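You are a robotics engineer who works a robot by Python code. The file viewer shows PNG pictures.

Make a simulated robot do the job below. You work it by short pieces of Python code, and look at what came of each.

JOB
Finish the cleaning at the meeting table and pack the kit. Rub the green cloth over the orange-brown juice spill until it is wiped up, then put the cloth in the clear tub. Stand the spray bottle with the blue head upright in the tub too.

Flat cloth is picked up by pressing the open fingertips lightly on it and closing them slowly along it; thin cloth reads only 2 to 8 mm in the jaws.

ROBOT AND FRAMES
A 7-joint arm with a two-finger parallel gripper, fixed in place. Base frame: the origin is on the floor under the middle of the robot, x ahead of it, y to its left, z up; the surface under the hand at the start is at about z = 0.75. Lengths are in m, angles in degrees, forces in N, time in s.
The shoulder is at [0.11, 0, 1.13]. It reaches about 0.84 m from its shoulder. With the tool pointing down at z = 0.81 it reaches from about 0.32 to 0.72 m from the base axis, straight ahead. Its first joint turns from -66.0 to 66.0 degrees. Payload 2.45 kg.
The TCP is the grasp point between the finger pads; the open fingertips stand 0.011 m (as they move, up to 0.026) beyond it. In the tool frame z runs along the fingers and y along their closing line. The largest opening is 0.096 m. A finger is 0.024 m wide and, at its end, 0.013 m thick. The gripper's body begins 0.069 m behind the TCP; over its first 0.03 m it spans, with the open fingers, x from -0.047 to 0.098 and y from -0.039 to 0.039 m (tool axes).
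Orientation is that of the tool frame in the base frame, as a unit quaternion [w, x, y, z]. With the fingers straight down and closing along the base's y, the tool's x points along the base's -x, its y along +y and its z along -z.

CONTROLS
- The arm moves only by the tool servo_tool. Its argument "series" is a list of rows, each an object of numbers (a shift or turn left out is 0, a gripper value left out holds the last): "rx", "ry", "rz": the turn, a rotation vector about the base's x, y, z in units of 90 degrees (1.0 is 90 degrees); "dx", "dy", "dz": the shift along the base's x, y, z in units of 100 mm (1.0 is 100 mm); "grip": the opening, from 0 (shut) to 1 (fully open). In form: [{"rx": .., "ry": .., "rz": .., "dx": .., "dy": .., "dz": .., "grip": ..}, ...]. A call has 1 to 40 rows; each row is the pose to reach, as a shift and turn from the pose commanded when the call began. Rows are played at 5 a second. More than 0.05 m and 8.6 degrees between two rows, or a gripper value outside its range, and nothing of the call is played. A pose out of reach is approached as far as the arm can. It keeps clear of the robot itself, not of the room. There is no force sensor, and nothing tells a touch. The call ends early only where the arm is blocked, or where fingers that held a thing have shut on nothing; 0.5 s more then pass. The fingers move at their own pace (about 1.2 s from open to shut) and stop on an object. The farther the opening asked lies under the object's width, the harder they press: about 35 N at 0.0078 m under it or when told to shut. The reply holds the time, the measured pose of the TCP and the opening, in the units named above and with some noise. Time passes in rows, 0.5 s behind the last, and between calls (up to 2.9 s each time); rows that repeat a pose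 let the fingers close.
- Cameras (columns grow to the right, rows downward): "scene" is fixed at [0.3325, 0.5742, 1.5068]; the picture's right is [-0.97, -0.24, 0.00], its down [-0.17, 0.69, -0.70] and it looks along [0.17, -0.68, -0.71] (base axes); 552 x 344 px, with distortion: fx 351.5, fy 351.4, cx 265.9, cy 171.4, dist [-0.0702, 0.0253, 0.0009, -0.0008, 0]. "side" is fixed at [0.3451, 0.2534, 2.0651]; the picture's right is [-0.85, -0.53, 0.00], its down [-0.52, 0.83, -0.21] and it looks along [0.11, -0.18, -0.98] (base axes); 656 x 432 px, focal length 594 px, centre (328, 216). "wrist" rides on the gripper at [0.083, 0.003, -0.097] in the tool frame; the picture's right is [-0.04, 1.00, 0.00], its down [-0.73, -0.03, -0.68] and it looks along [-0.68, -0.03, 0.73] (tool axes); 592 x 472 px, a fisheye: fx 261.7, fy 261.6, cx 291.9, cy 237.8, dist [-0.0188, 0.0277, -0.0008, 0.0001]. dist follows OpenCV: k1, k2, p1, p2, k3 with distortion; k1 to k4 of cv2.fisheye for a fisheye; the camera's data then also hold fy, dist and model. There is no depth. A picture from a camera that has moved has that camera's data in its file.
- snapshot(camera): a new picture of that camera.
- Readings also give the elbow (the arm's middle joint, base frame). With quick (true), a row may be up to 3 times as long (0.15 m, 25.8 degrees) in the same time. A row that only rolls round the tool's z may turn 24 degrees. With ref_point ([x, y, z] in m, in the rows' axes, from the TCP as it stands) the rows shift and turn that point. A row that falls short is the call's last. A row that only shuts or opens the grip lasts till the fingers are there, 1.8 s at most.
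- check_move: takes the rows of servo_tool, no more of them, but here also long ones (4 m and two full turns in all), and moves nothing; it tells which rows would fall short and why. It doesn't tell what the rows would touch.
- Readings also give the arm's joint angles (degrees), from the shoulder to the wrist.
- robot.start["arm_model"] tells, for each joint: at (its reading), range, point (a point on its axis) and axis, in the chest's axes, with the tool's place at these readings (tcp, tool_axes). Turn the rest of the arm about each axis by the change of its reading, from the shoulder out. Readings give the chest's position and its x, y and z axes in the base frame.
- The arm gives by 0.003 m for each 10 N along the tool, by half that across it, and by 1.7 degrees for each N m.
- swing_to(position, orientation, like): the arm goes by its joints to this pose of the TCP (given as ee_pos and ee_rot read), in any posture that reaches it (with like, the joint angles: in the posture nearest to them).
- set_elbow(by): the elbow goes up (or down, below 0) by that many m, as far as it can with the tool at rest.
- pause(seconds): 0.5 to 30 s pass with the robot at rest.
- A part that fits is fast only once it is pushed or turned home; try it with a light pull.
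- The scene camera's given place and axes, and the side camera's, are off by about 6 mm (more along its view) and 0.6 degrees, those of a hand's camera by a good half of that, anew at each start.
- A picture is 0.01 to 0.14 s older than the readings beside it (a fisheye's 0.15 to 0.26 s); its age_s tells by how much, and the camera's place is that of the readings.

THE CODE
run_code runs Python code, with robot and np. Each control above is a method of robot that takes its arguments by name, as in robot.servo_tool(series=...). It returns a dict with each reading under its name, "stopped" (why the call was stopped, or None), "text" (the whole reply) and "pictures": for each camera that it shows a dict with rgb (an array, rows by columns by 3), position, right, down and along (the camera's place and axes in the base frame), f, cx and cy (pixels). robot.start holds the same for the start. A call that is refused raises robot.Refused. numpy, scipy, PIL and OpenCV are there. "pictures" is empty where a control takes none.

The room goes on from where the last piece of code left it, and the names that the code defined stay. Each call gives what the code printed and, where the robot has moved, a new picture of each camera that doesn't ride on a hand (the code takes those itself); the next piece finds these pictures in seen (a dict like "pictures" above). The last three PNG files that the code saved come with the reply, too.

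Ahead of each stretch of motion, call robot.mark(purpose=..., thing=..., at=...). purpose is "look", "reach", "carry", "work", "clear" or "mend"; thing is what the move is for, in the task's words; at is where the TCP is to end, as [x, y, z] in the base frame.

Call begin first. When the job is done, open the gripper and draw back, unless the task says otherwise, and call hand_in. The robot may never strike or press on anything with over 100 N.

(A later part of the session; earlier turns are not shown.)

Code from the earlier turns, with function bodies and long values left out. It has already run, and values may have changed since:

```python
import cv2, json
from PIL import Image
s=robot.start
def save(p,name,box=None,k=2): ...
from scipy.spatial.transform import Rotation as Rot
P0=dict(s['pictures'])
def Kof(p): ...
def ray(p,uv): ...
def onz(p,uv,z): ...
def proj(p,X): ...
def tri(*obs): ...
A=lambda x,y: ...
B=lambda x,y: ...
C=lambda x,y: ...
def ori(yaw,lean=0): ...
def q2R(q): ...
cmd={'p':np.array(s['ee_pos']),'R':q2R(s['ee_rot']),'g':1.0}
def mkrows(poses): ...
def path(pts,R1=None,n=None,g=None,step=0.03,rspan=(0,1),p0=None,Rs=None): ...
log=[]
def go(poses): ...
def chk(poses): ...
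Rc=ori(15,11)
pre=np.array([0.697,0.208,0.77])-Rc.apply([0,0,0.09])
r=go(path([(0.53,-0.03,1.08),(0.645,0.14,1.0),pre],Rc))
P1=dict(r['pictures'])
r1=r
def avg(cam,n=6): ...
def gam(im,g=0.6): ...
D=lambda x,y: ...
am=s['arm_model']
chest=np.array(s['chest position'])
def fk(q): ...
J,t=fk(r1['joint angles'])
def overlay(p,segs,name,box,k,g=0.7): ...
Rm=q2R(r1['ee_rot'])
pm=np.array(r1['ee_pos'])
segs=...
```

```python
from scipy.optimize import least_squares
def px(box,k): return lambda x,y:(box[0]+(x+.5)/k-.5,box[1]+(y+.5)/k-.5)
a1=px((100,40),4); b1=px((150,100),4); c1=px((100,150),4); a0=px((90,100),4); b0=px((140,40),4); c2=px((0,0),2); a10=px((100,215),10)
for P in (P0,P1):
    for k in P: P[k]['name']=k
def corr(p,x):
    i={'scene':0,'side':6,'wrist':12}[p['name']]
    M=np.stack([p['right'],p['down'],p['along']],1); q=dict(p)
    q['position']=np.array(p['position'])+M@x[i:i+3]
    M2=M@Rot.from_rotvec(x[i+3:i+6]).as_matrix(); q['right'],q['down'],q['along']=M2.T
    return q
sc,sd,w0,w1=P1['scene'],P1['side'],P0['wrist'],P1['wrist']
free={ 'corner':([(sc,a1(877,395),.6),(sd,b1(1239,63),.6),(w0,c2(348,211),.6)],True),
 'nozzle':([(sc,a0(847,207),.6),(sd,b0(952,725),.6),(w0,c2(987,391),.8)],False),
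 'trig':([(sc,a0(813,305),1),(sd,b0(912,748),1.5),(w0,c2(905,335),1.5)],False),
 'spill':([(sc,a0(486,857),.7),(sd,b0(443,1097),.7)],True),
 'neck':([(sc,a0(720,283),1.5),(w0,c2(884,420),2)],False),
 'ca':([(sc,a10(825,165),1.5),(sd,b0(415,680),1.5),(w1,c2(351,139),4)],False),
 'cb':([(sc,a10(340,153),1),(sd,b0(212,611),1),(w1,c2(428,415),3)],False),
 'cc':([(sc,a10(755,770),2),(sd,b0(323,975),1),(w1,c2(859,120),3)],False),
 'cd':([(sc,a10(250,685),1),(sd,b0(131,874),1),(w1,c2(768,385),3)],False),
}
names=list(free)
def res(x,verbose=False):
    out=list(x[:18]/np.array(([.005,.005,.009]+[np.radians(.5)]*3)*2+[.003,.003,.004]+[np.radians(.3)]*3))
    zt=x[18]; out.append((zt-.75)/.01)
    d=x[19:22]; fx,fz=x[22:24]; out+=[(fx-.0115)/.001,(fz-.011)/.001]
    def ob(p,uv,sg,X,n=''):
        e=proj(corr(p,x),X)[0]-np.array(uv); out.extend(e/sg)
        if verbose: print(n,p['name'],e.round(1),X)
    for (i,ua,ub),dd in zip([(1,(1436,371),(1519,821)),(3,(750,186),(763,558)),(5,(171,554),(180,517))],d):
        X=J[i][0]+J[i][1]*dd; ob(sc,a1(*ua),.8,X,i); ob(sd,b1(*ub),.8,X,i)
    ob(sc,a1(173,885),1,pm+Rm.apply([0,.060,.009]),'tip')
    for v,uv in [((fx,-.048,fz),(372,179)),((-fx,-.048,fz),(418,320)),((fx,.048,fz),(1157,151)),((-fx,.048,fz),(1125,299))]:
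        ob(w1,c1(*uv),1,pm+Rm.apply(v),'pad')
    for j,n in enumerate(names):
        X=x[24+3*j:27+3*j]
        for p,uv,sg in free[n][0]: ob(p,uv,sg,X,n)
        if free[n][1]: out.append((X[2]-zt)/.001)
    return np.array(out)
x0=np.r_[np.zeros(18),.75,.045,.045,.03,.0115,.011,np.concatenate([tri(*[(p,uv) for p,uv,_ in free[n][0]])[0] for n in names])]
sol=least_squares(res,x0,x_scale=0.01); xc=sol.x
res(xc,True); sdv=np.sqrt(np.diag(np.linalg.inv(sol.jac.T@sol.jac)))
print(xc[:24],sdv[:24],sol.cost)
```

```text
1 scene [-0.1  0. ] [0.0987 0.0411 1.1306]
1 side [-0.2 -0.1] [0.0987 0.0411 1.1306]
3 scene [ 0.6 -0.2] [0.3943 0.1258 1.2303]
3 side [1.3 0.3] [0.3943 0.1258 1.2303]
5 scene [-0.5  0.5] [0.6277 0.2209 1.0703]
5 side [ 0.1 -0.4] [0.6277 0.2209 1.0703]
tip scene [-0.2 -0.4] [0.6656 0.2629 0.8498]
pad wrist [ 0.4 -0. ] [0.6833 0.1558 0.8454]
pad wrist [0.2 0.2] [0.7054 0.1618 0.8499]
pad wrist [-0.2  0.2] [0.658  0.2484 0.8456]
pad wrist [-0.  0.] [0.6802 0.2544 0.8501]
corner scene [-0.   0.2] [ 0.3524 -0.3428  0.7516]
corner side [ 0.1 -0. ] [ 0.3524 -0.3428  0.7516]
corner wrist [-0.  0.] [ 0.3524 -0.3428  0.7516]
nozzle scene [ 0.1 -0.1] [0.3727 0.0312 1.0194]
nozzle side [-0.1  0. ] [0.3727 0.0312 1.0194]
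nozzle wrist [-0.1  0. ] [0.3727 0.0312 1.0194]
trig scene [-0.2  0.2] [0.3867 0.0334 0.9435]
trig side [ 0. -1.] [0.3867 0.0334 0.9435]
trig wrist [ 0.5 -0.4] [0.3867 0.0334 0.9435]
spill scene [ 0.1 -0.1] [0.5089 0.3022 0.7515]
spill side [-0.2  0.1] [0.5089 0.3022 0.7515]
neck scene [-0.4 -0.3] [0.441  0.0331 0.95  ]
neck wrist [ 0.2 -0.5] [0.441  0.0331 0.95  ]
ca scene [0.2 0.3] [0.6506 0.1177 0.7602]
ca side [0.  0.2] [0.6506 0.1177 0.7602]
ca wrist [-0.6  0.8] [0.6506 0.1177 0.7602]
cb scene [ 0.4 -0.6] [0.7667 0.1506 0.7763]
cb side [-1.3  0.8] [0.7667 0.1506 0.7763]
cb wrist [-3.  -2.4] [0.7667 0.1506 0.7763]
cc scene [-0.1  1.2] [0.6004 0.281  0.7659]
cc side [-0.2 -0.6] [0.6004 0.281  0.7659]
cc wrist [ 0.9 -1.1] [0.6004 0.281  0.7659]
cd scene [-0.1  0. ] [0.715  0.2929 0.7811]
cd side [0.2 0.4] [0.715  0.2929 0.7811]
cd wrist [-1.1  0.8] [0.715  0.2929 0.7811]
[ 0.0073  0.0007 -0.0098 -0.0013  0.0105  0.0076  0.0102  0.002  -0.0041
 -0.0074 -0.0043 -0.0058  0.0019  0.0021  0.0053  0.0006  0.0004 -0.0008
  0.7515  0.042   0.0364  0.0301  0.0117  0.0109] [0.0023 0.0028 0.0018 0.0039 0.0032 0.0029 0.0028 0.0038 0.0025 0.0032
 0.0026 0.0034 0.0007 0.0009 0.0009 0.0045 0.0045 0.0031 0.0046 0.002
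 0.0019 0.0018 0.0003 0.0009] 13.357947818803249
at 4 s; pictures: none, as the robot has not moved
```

```python
SC,SD,W0,W1=[corr(p,xc) for p in (sc,sd,w0,w1)]
print('cloth',[onz(SD,b0(*uv),.768) for uv in [(419,680),(195,608),(325,978),(97,912)]])
print('spill',[onz(SD,b0(*uv),.751)[:2] for uv in [(360,1100),(390,1050),(440,1032),(495,1055),(520,1110),(505,1148),(465,1163),(400,1140)]])
print('rim',tri((SC,a0(298,243)),(SD,b0(402,283)),(W0,c2(672,578))),tri((SC,a0(420,102)),(SD,b0(592,61)),(W0,c2(520,578))),tri((SC,a0(645,328)),(SD,b0(775,559)),(W0,c2(724,392))),tri((SD,b0(964,322)),(W0,c2(507,382))))
for z in (.82,):
  print([onz(SD,b0(*uv),z)[:2] for uv in [(410,310),(745,555),(800,545),(958,345),(950,298),(628,64),(570,70),(408,258)]])
print('floor',[onz(SD,b0(*uv),.753)[:2] for uv in [(610,160),(485,330),(880,347),(905,385),(590,240)]])
print('floor sc',[onz(SC,a0(*uv),.753)[:2] for uv in [(355,305),(600,370),(635,362),(443,190),(410,226),(655,235)]])
print('floor w',[onz(W0,c2(*uv),.753)[:2] for uv in [(545,357),(680,362),(548,523),(648,523)]])
print('head',[onz(SD,b0(*uv),1.01)[:2] for uv in [(815,611),(776,665),(850,640),(810,695),(945,703),(925,736)]])
print('body',[onz(SD,b0(*uv),.82)[:2] for uv in [(745,690),(885,785),(780,795),(738,730),(850,812)]])
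```

```text
cloth [array([0.6471, 0.1169, 0.768 ]), array([0.7771, 0.1504, 0.768 ]), array([0.5969, 0.2825, 0.768 ]), array([0.7233, 0.3201, 0.768 ])]
spill [array([0.5463, 0.3276]), array([0.5477, 0.2963]), array([0.53  , 0.2733]), array([0.4974, 0.2675]), array([0.4693, 0.285 ]), array([0.4649, 0.3064]), array([0.4788, 0.3248]), array([0.5157, 0.3337])]
rim (array([ 0.7674, -0.0585,  0.8223]), [0.0016, 0.0016, 0.0031]) (array([ 0.7462, -0.2286,  0.8274]), [0.006, 0.0056, 0.0024]) (array([ 0.5068, -0.0352,  0.8251]), [0.0017, 0.0018, 0.0007]) (array([ 0.4935, -0.2091,  0.8222]), [0.0013, 0.0013])
[array([ 0.7569, -0.0493]), array([ 0.524 , -0.0306]), array([ 0.5017, -0.0514]), array([ 0.4891, -0.1953]), array([ 0.5073, -0.2164]), array([ 0.7353, -0.2381]), array([ 0.7611, -0.2174]), array([ 0.7751, -0.0741])]
floor [array([ 0.7322, -0.207 ]), array([ 0.7356, -0.0787]), array([ 0.5352, -0.1937]), array([ 0.5106, -0.1818]), array([ 0.7145, -0.1584])]
floor sc [array([ 0.7425, -0.072 ]), array([ 0.5451, -0.0516]), array([ 0.5226, -0.0647]), array([ 0.7237, -0.2099]), array([ 0.7342, -0.1633]), array([ 0.5418, -0.1972])]
floor w [array([ 0.5121, -0.1854]), array([ 0.521 , -0.0597]), array([ 0.7388, -0.2014]), array([ 0.7436, -0.0806])]
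head [array([0.4538, 0.0173]), array([0.4553, 0.0484]), array([0.433 , 0.0203]), array([0.4348, 0.0519]), array([0.3809, 0.022 ]), array([0.3806, 0.0399])]
body [array([0.4836, 0.0327]), array([0.3928, 0.0362]), array([0.4371, 0.0709]), array([0.475 , 0.0532]), array([0.4008, 0.0586])]
at 4 s; pictures: none, as the robot has not moved
```

```python
robot.mark(purpose='reach',thing='green cloth',at=[0.684,0.216,0.784])
r=go(path([(0.683,0.214,0.815),(0.684,0.216,0.784)],n=6))
def wr(name='c.png',g=0.75):
    p=robot.snapshot(camera='wrist')['pictures']['wrist']; p['name']='wrist'; save(gam(p['rgb'],g),name); return corr(p,xc)
def fx_(cam,name,box,k,g=0.75):
    p=avg(cam,4); p['name']=cam; save(gam(p['rgb'],g),name,box,k); return corr(p,xc)
W=wr(); S=fx_('scene','a.png',(90,190,250,340),6)
```

```text
clock: 6.2
ee_pos: [0.6836, 0.2158, 0.7849]
ee_rot: [0.095, -0.132, 0.987, 0.014]
gripper_width: 0.0959
joint angles: [-18.3, 79.8, 6.9, 49.0, -11.3, 40.7, 11.7]
elbow: [0.4151, 0.1037, 1.161]
joints allow a turn about the tool's z of: [180.0, -200.0]
chest position: [0.1106, 0.0008, 1.1306]
chest axes: [[1.0, 0.0, 0.0], [0.0, 1.0, 0.0], [0.0, 0.0, 1.0]]
cmd [0.684 0.216 0.784] err [-0.0004 -0.0002  0.0009] [0.1453 0.0234 0.249 ]
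at 6 s; pictures: scene, side, c.png, a.png
```

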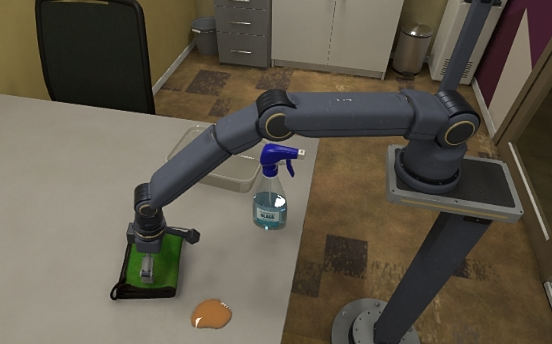

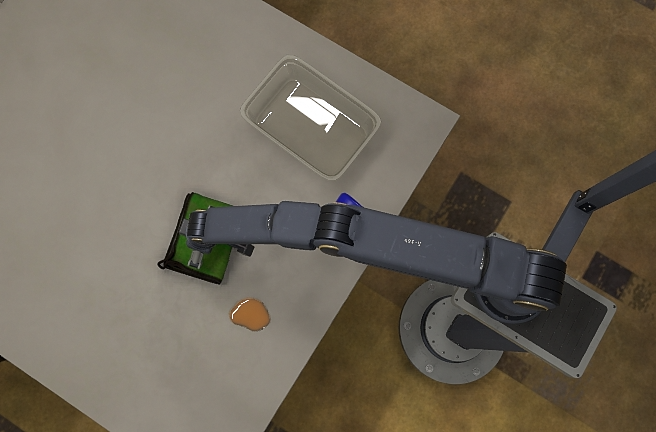

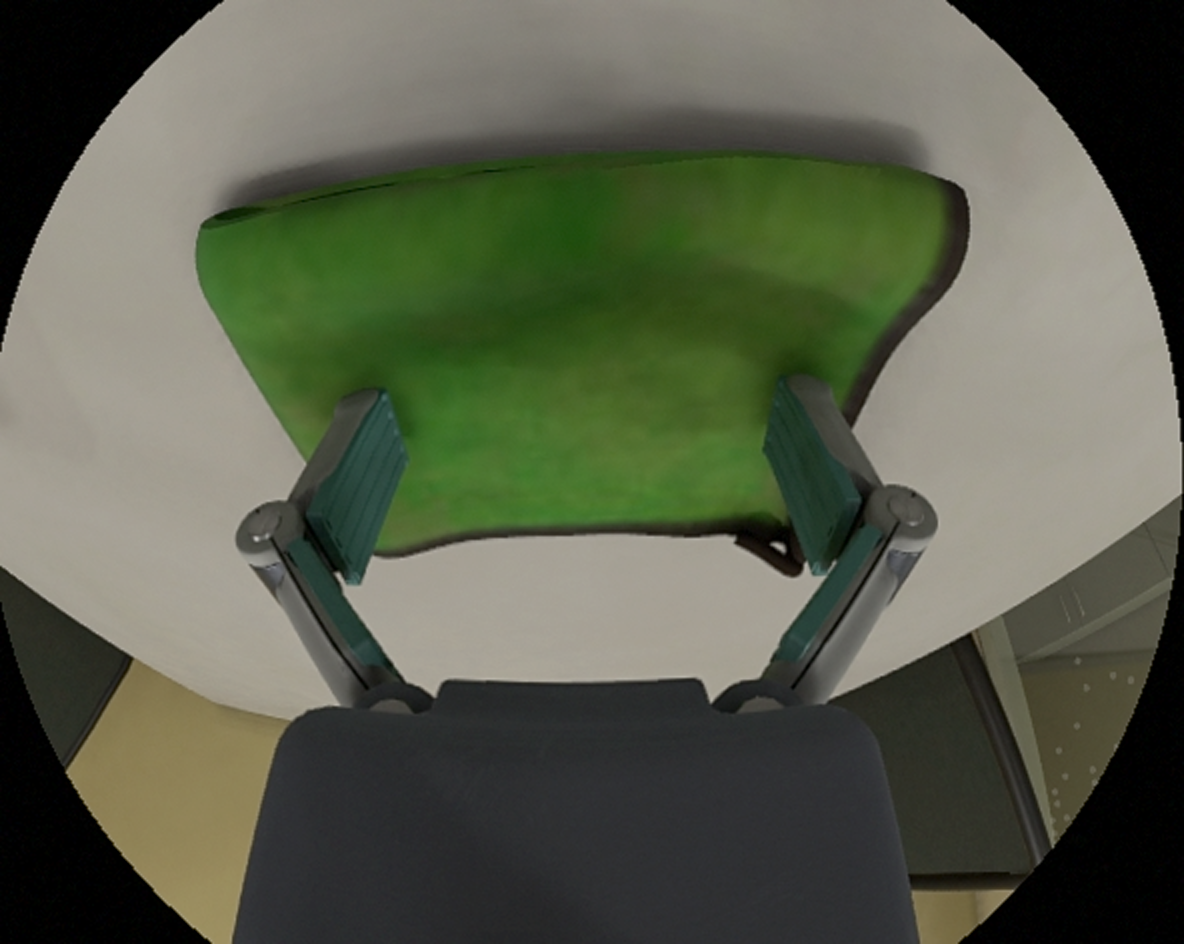

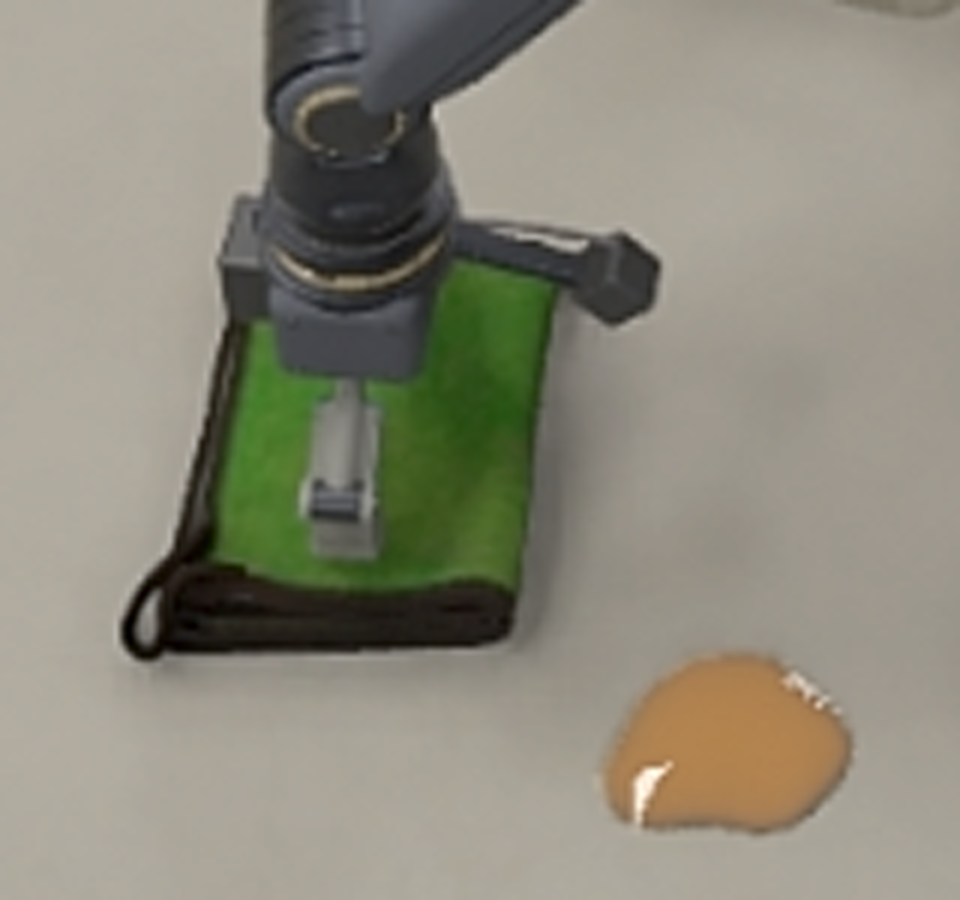

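```python
robot.mark(purpose='reach',thing='green cloth',at=[0.684,0.216,0.778])
r=go(path([(0.684,0.216,0.778)],n=2))
W=wr(); S=fx_('scene','a.png',(90,190,250,340),6)
```

```text
clock: 6.9
ee_pos: [0.6843, 0.2177, 0.7784]
ee_rot: [0.095, -0.132, 0.987, 0.014]
gripper_width: 0.0959
joint angles: [-18.3, 80.6, 6.9, 48.4, -11.3, 40.5, 11.6]
elbow: [0.4134, 0.103, 1.1543]
joints allow a turn about the tool's z of: [180.0, -200.0]
chest position: [0.1106, 0.0008, 1.1306]
chest axes: [[1.0, 0.0, 0.0], [0.0, 1.0, 0.0], [0.0, 0.0, 1.0]]
cmd [0.684 0.216 0.778] err [0.0003 0.0017 0.0004] [0.1453 0.0234 0.249 ]
at 7 s; pictures: scene, side, c.png, a.png
```

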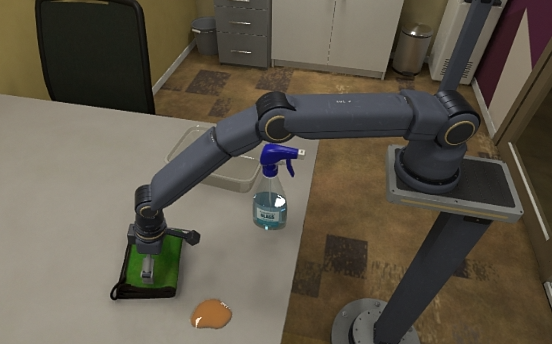

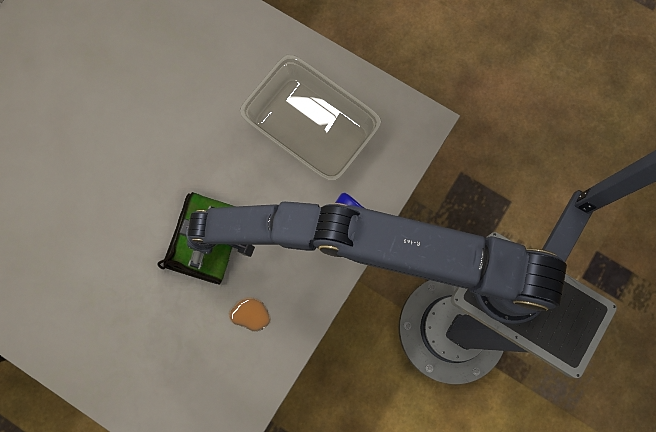

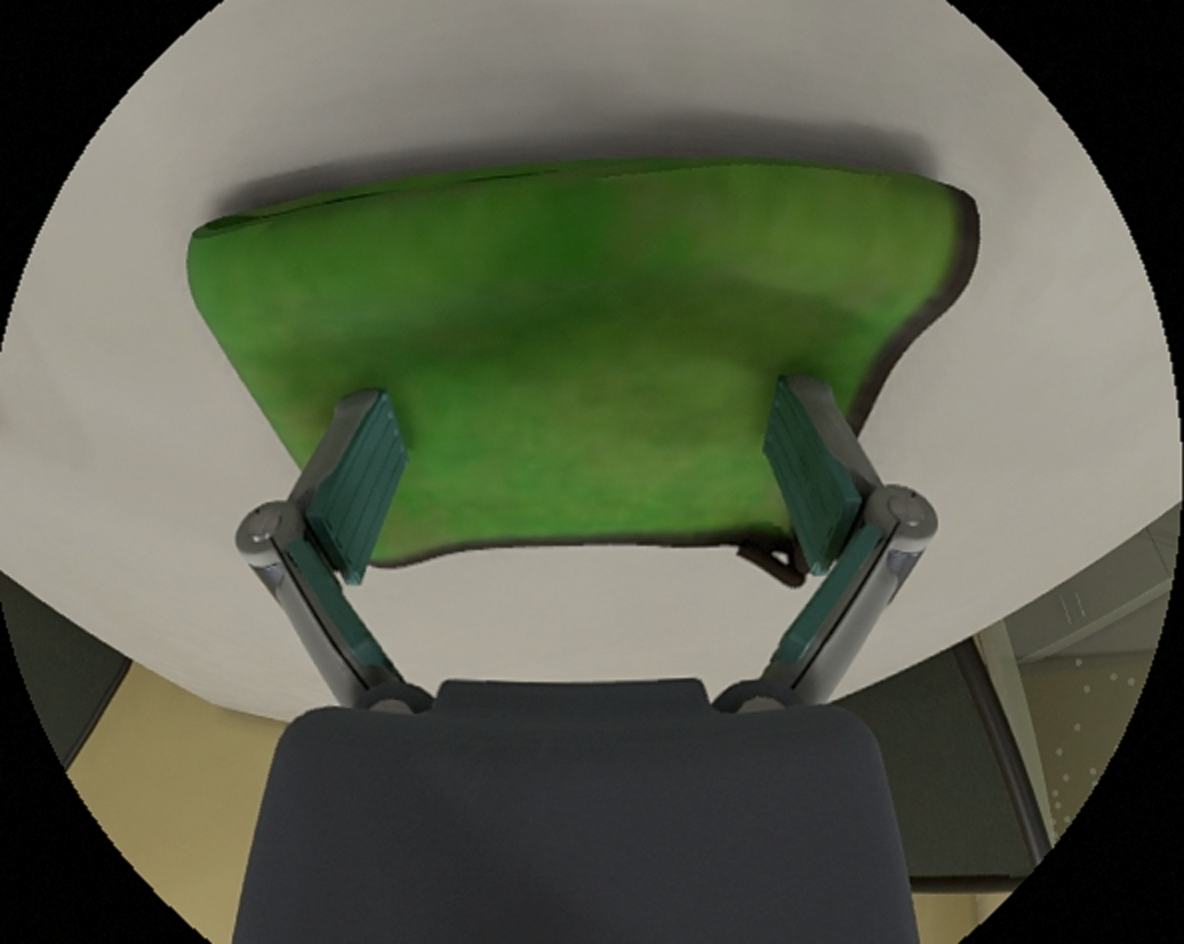

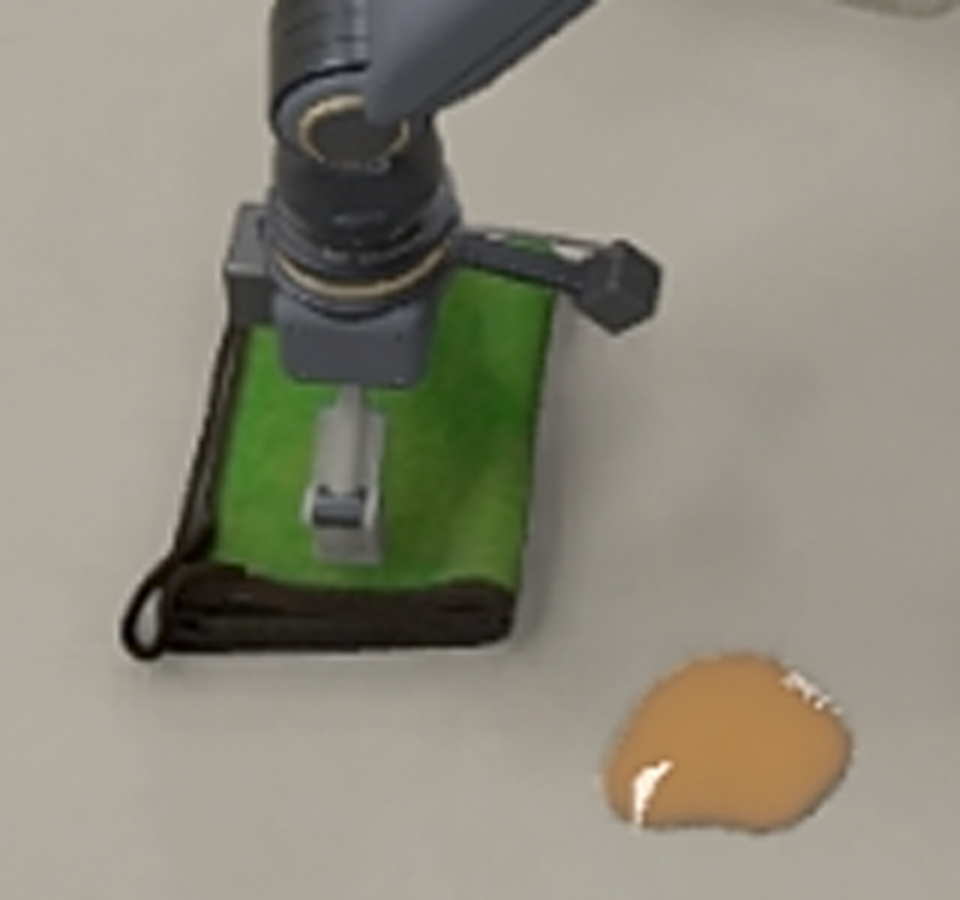

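```python
robot.mark(purpose='reach',thing='green cloth',at=[0.684,0.216,0.771])
r=go(path([(0.684,0.216,0.771)],n=2))
for q in log: print(fk(q['joint angles'])[1],q['ee_pos'])
W=wr(); S=fx_('scene','a.png',(90,190,250,340),6)
for i in range(4):
    q=robot.snapshot(camera='wrist'); print(q.get('ee_pos'),q['pictures']['wrist']['position'],q.get('clock'))
```

```text
clock: 7.5
ee_pos: [0.6845, 0.2171, 0.7746]
ee_rot: [0.096, -0.132, 0.987, 0.015]
gripper_width: 0.0959
joint angles: [-18.3, 81.2, 6.8, 47.9, -11.3, 40.3, 11.6]
elbow: [0.4165, 0.1049, 1.1523]
joints allow a turn about the tool's z of: [180.0, -200.0]
chest position: [0.1105, 0.0007, 1.1306]
chest axes: [[1.0, 0.0, 0.0001], [0.0, 1.0, 0.0], [-0.0001, 0.0, 1.0]]
cmd [0.684 0.216 0.771] err [0.0005 0.0011 0.0036] [ 0.2731 -0.0747  0.2584]
[0.6807 0.2052 0.8587] [0.6797, 0.2045, 0.8585]
[0.6841 0.2184 0.7846] [0.6836, 0.2158, 0.7849]
[0.6839 0.2182 0.7792] [0.6843, 0.2177, 0.7784]
[0.6845 0.2174 0.7754] [0.6845, 0.2171, 0.7746]
None [0.5884 0.1931 0.8538] None
None [0.5884 0.1931 0.8538] None
None [0.5884 0.1931 0.8538] None
None [0.5884 0.1931 0.8538] None
at 8 s; pictures: scene, side, c.png, a.png
```

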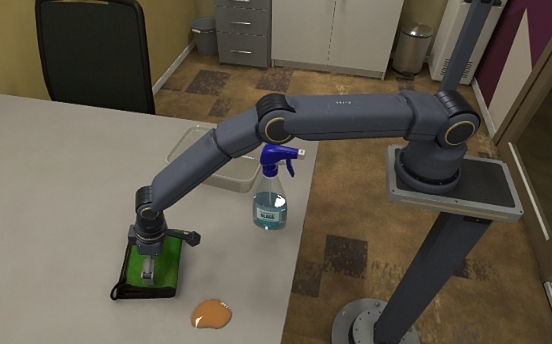

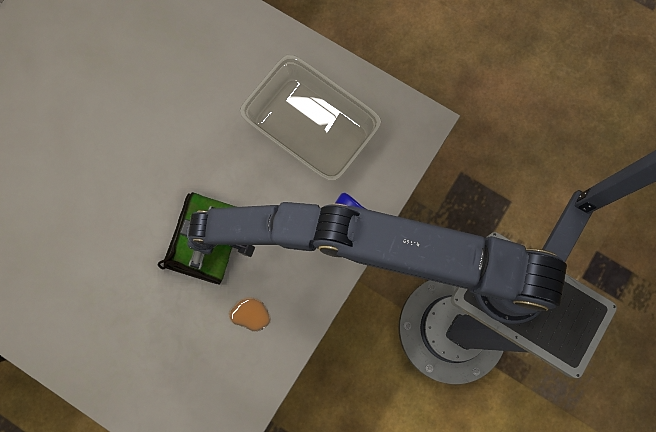

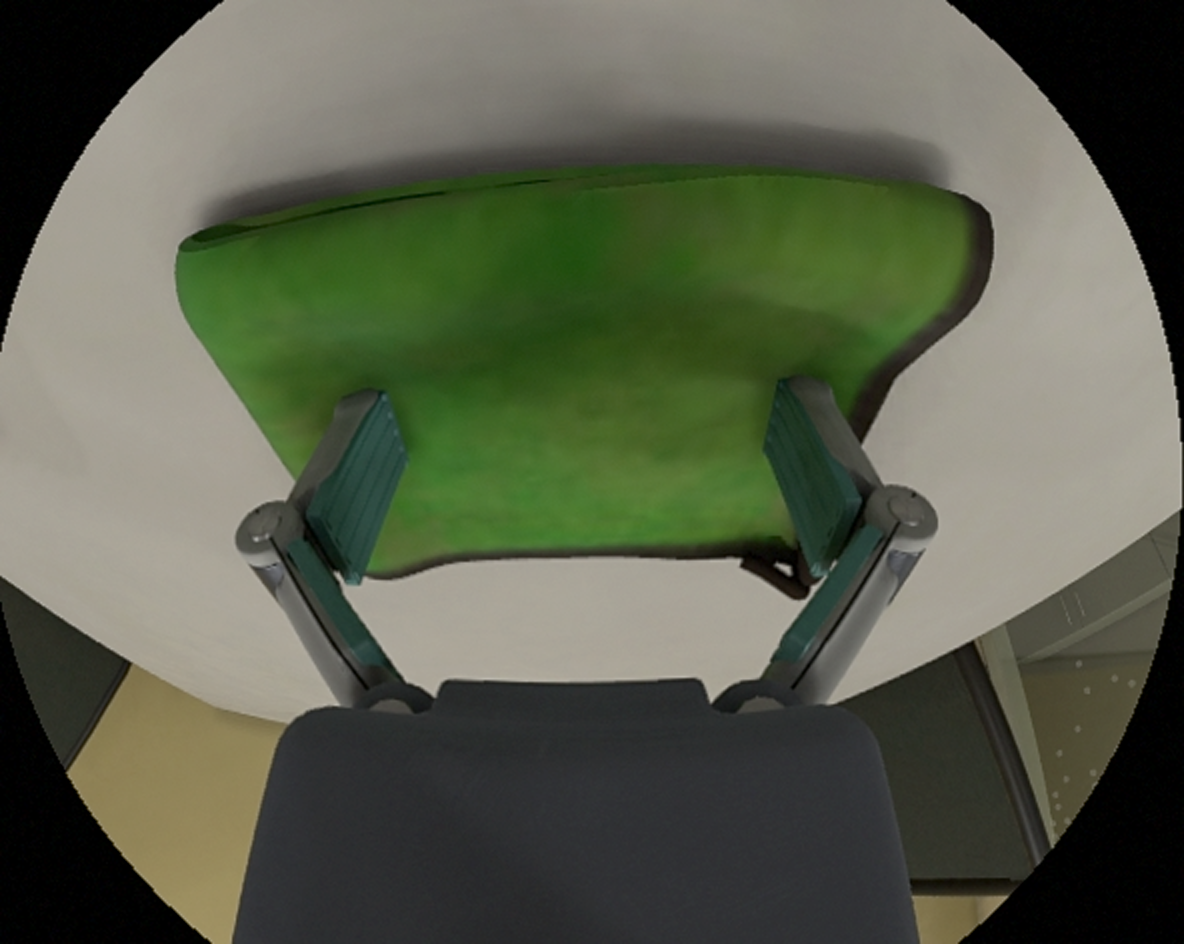

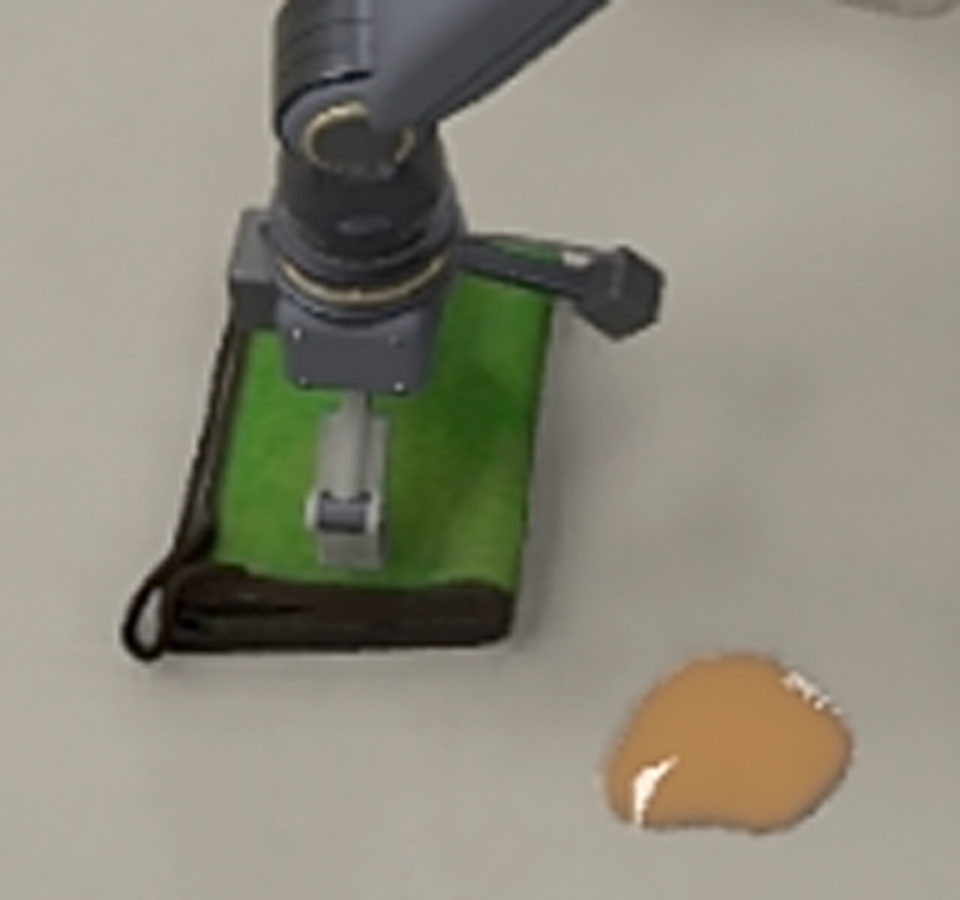

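```python
def ext(wd,L=.061,a=.008): return np.sqrt(L*L-(wd/2-a)**2)-np.sqrt(L*L-(.048-a)**2)
p0=cmd['p'].copy(); N=16; poses=[]
for i in range(1,N+4):
    g=max(0,1-i/N); gl=min(1,max(0.17,1-(i-1.3)/N))
    poses.append((p0-Rc.apply([0,0,ext(gl*.096)]),Rc,g))
robot.mark(purpose='reach',thing='green cloth',at=[float(v) for v in poses[-1][0]])
r=go(poses)
W=wr(); S=fx_('scene','a.png',(90,190,250,340),6)
```

```text
clock: 13.7
ee_pos: [0.6826, 0.2167, 0.7905]
ee_rot: [0.098, -0.129, 0.987, 0.014]
gripper_width: 0.022
joint angles: [-18.3, 78.3, 6.7, 50.9, -11.2, 40.1, 12.0]
elbow: [0.4139, 0.1049, 1.1686]
joints allow a turn about the tool's z of: [190.0, -200.0]
chest position: [0.1105, 0.0008, 1.1306]
chest axes: [[1.0, 0.0, 0.0001], [0.0, 1.0, 0.0], [-0.0001, 0.0, 1.0]]
cmd [0.6812 0.2153 0.7857] err [0.0014 0.0014 0.0048] [ 0.2226 -0.3114 -0.0944]
at 14 s; pictures: scene, side, c.png, a.png
```

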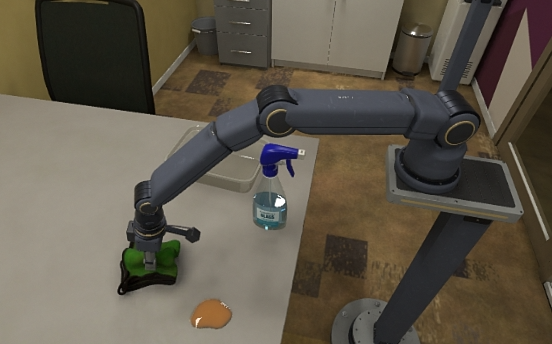

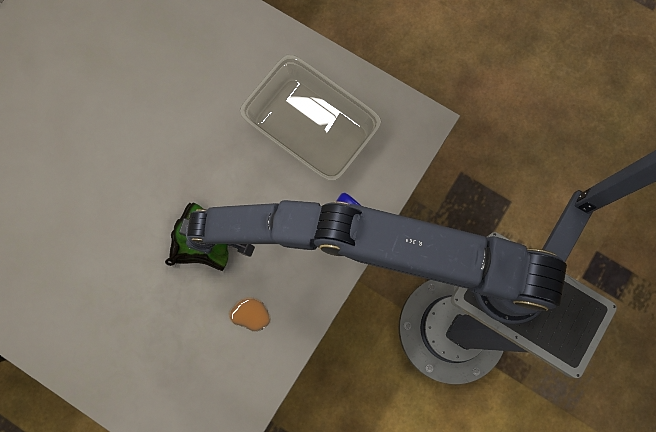

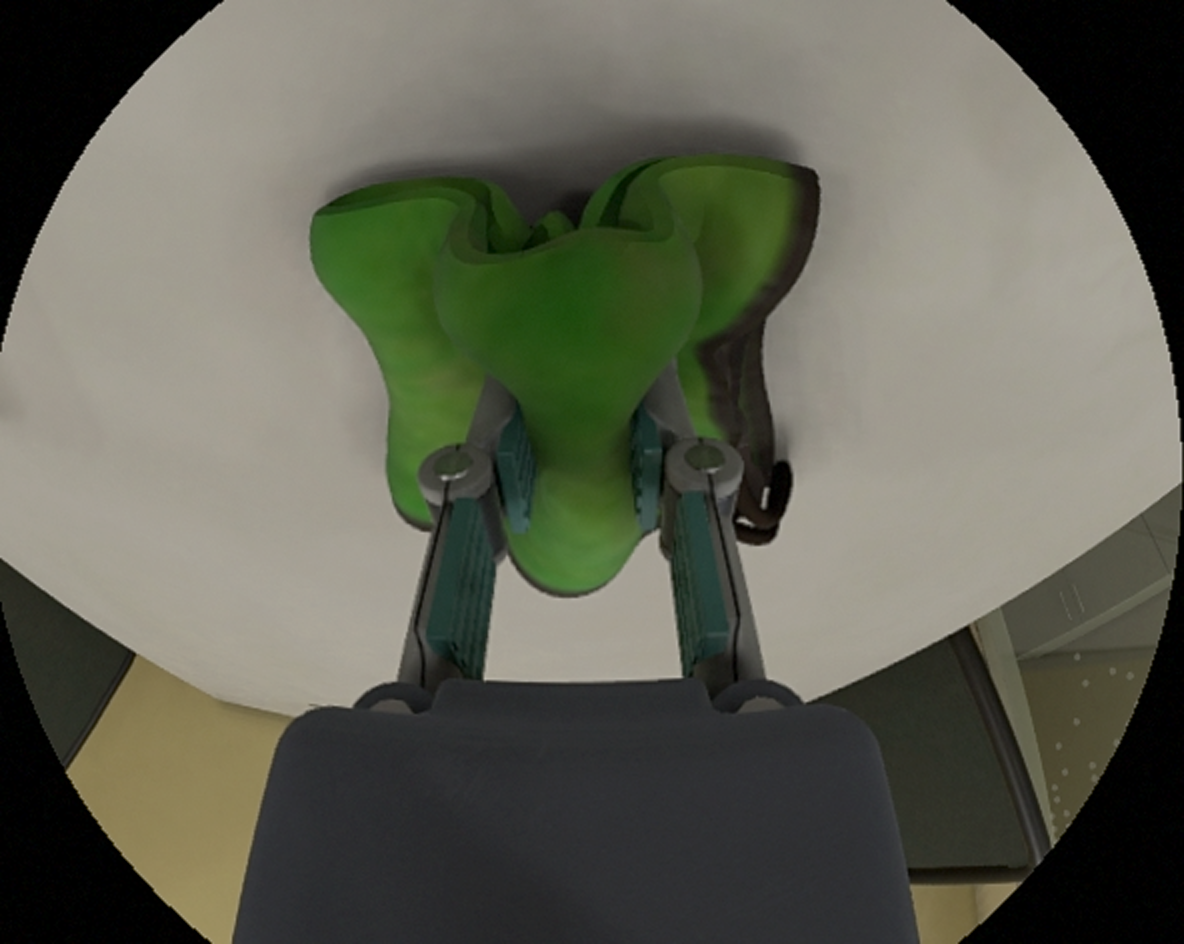

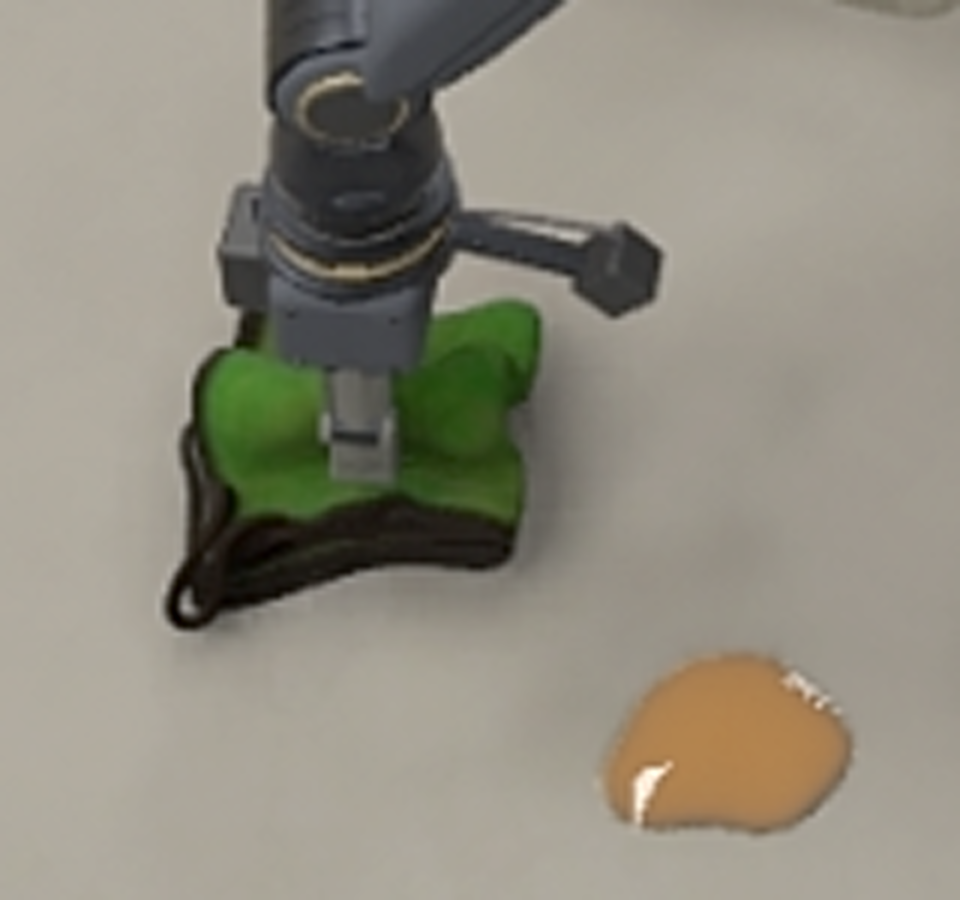

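```python
robot.mark(purpose='carry',thing='green cloth',at=[0.56,0.30,0.789])
r=go(path([(0.672,0.222,0.812),(0.62,0.26,0.825),(0.567,0.296,0.81),(0.56,0.30,0.789)],n=11))
W=wr(); S=fx_('scene','a.png',(110,190,290,344),6)
```

```text
clock: 17.0
ee_pos: [0.5602, 0.3008, 0.7922]
ee_rot: [0.096, -0.13, 0.987, 0.013]
gripper_width: 0.0213
joint angles: [-34.8, 66.9, 0.7, 77.8, -10.6, 25.3, 29.3]
elbow: [0.359, 0.1754, 1.2297]
joints allow a turn about the tool's z of: [190.0, -240.0]
chest position: [0.1105, 0.0007, 1.1306]
chest axes: [[1.0, 0.0, 0.0001], [0.0, 1.0, 0.0001], [-0.0001, -0.0001, 1.0]]
cmd [0.56  0.3   0.789] err [0.0002 0.0008 0.0032] [ 0.0689 -0.1017  0.0106]
at 17 s; pictures: scene, side, c.png, a.png
```

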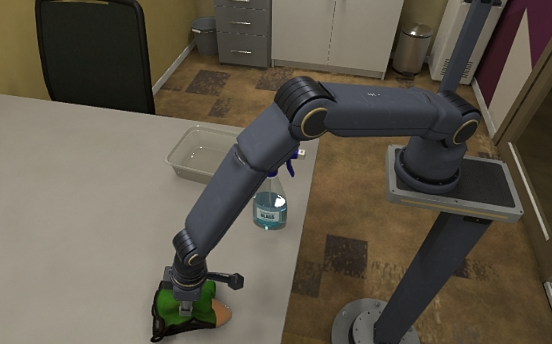

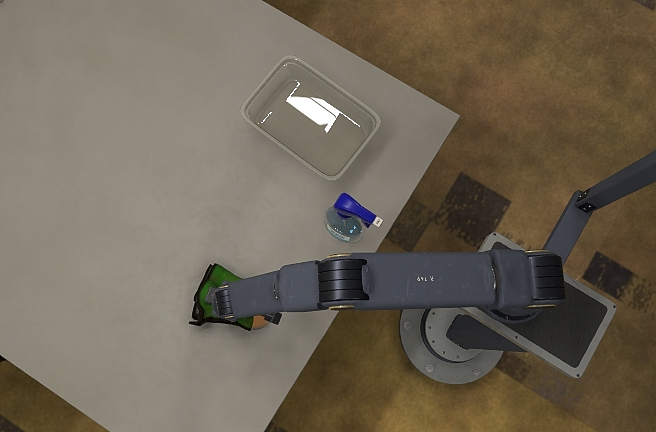

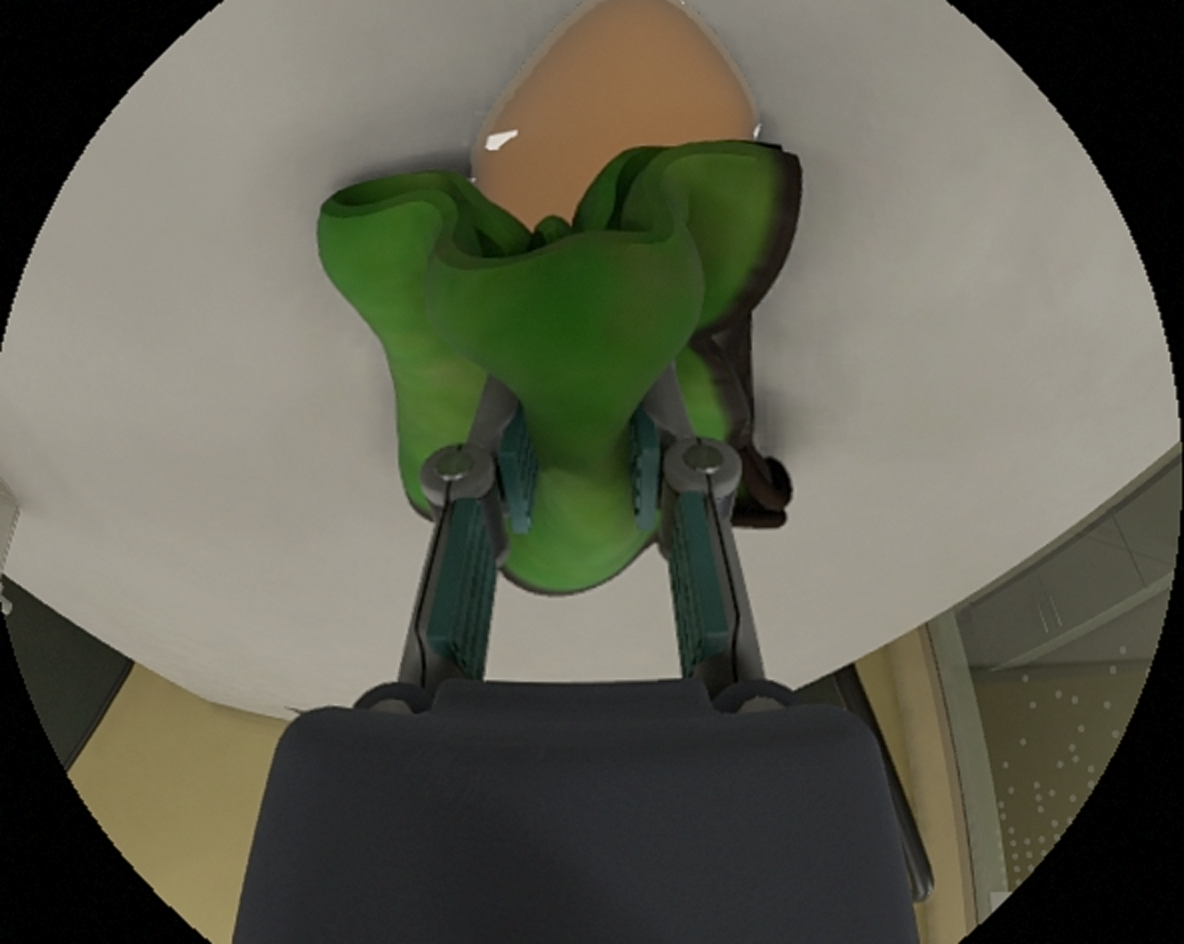

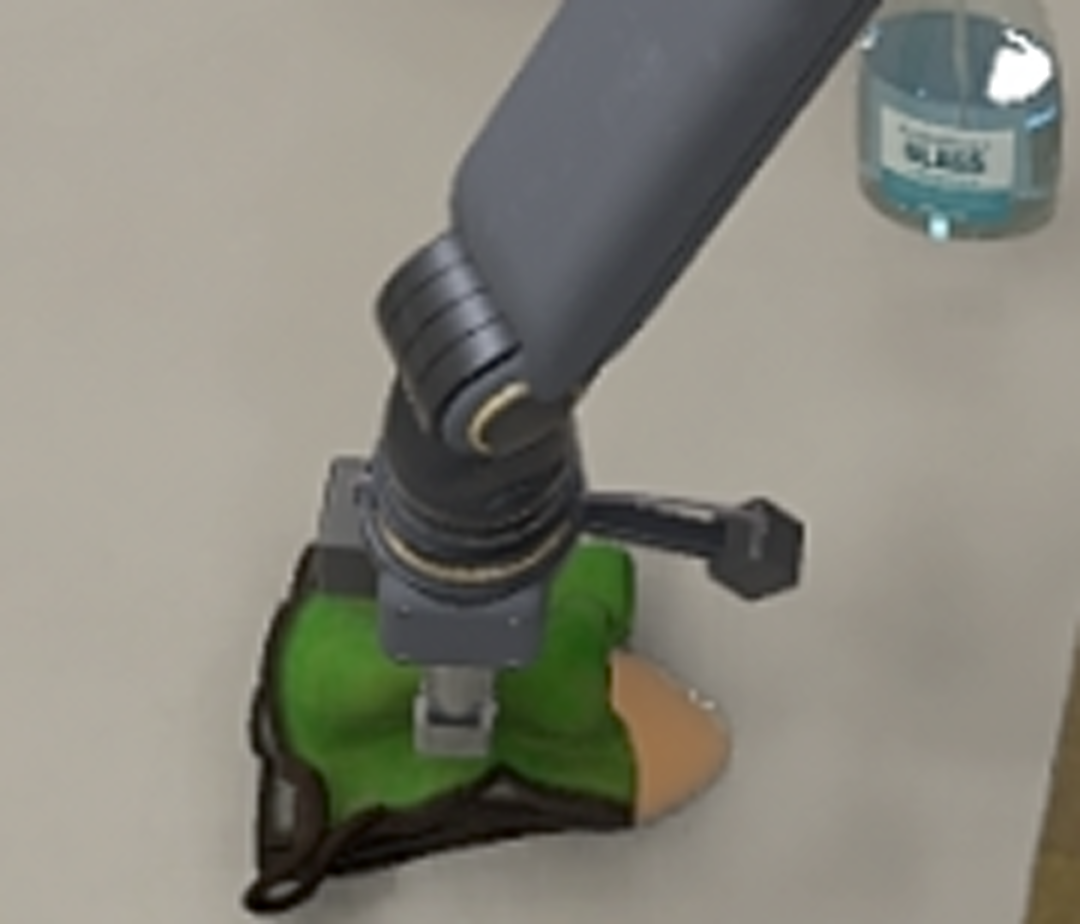

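```python
c=np.array([0.503,0.300]); N=40; poses=[]
for i in range(1,N+1):
    t=i/N; th=2*np.pi*3*t
    rx=np.interp(t,[0,.15,.33,.55,.8,1],[.057,.045,.045,.022,.04,.045]); ry=np.interp(t,[0,.3,.45,.6,.75,1],[.03,.03,.012,.012,.024,.024])
    poses.append((np.array([c[0]+rx*np.cos(th),c[1]+ry*np.sin(th),0.789]),Rc,None))
robot.mark(purpose='work',thing='orange-brown juice spill',at=[float(v) for v in poses[-1][0]])
r=go(poses)
W=wr(); S=fx_('scene','a.png',(110,190,290,344),6)
```

```text
clock: 25.4
ee_pos: [0.546, 0.3005, 0.7913]
ee_rot: [0.095, -0.13, 0.987, 0.012]
gripper_width: 0.0213
joint angles: [-34.8, 65.7, 2.0, 81.1, -14.4, 23.8, 33.1]
elbow: [0.3583, 0.1745, 1.237]
joints allow a turn about the tool's z of: [190.0, -240.0]
chest position: [0.1105, 0.0007, 1.1306]
chest axes: [[1.0, 0.0, 0.0001], [0.0, 1.0, 0.0001], [-0.0001, -0.0001, 1.0]]
cmd [0.548 0.3   0.789] err [-0.002   0.0005  0.0023] [-0.0591 -0.0035  0.0011]
at 26 s; pictures: scene, side, c.png, a.png
```

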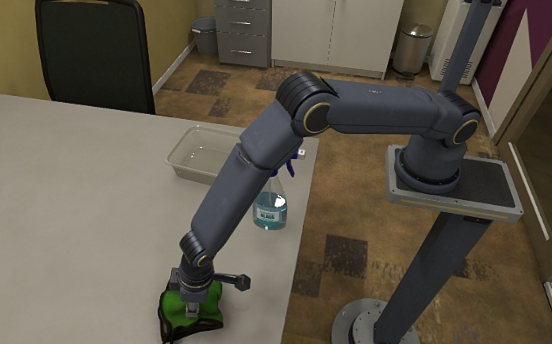

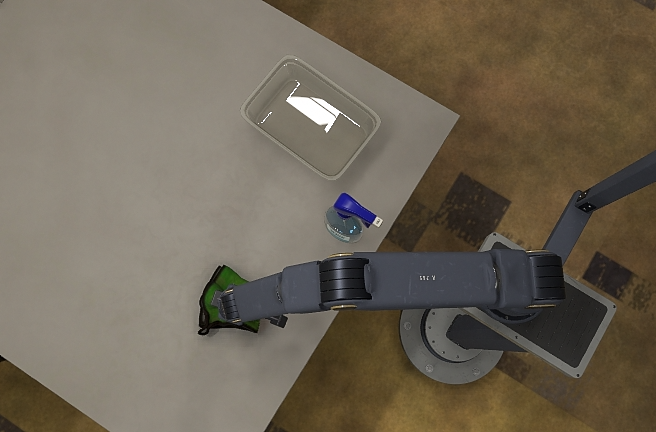

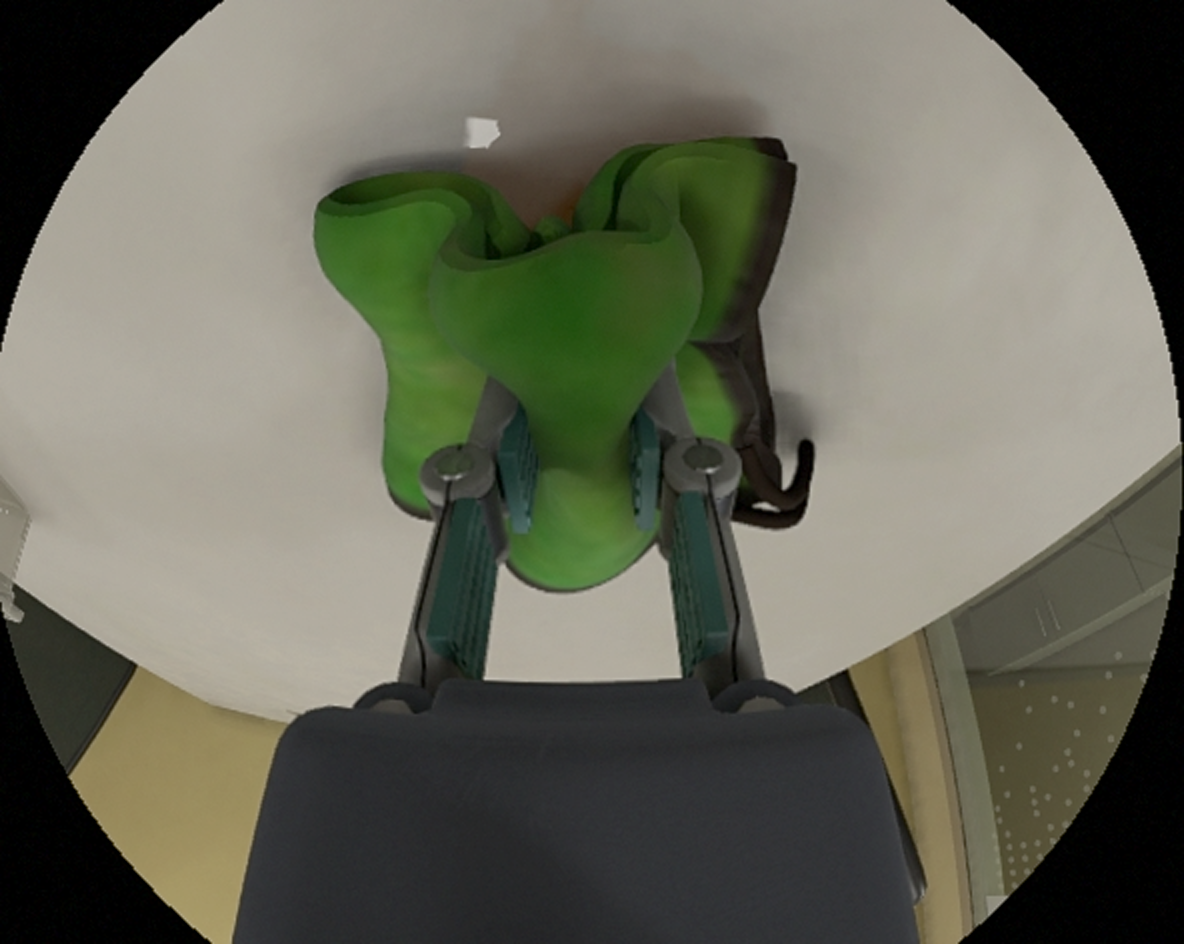

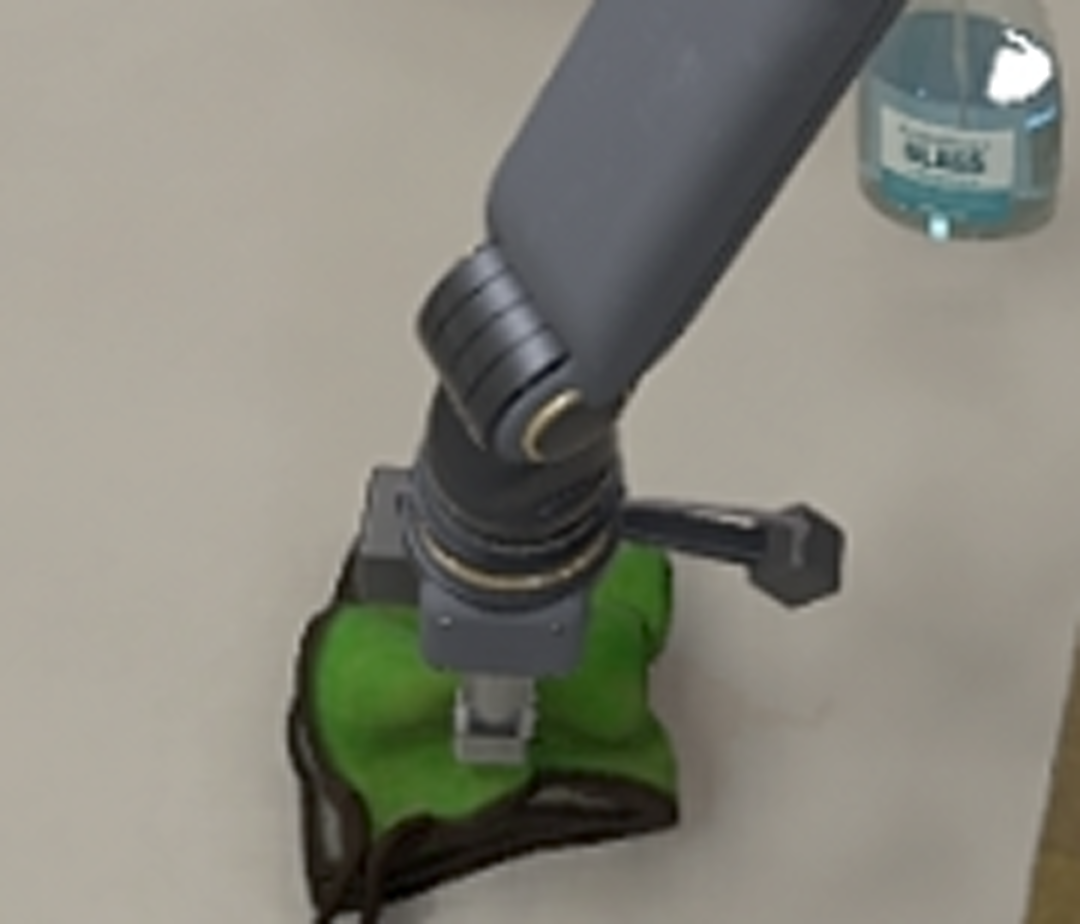

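```python
print(onz(W,c2(565,215),.751),onz(S,px((110,190),6)(820,708),.751))
N=40; poses=[]
for i in range(1,N+1):
    t=i/N; th=2*np.pi*4*t
    y=np.interp(t,[0,.1,.3,.7,.85,1],[.30,.285,.285,.318,.308,.298])
    poses.append((np.array([0.497+np.interp(t,[0,.1,1],[.051,.06,.06])*np.cos(th),y,0.788]),Rc,None))
robot.mark(purpose='work',thing='orange-brown juice spill',at=[float(v) for v in poses[-1][0]])
r=go(poses)
W=wr(); S=fx_('scene','a.png',(110,190,290,344),6)
```

```text
[0.5093 0.2885 0.751 ] [0.4379 0.2709 0.751 ]
clock: 34.6
ee_pos: [0.5553, 0.2984, 0.7916]
ee_rot: [0.091, -0.13, 0.987, 0.015]
gripper_width: 0.0213
joint angles: [-33.3, 66.5, 3.2, 79.2, -14.9, 24.7, 32.3]
elbow: [0.3661, 0.1721, 1.2345]
joints allow a turn about the tool's z of: [190.0, -240.0]
chest position: [0.1105, 0.0007, 1.1306]
chest axes: [[1.0, 0.0, 0.0001], [0.0, 1.0, 0.0], [-0.0001, 0.0, 1.0]]
cmd [0.557 0.298 0.788] err [-0.0017  0.0004  0.0036] [0.2207 0.4936 0.0396]
at 35 s; pictures: scene, side, c.png, a.png
```

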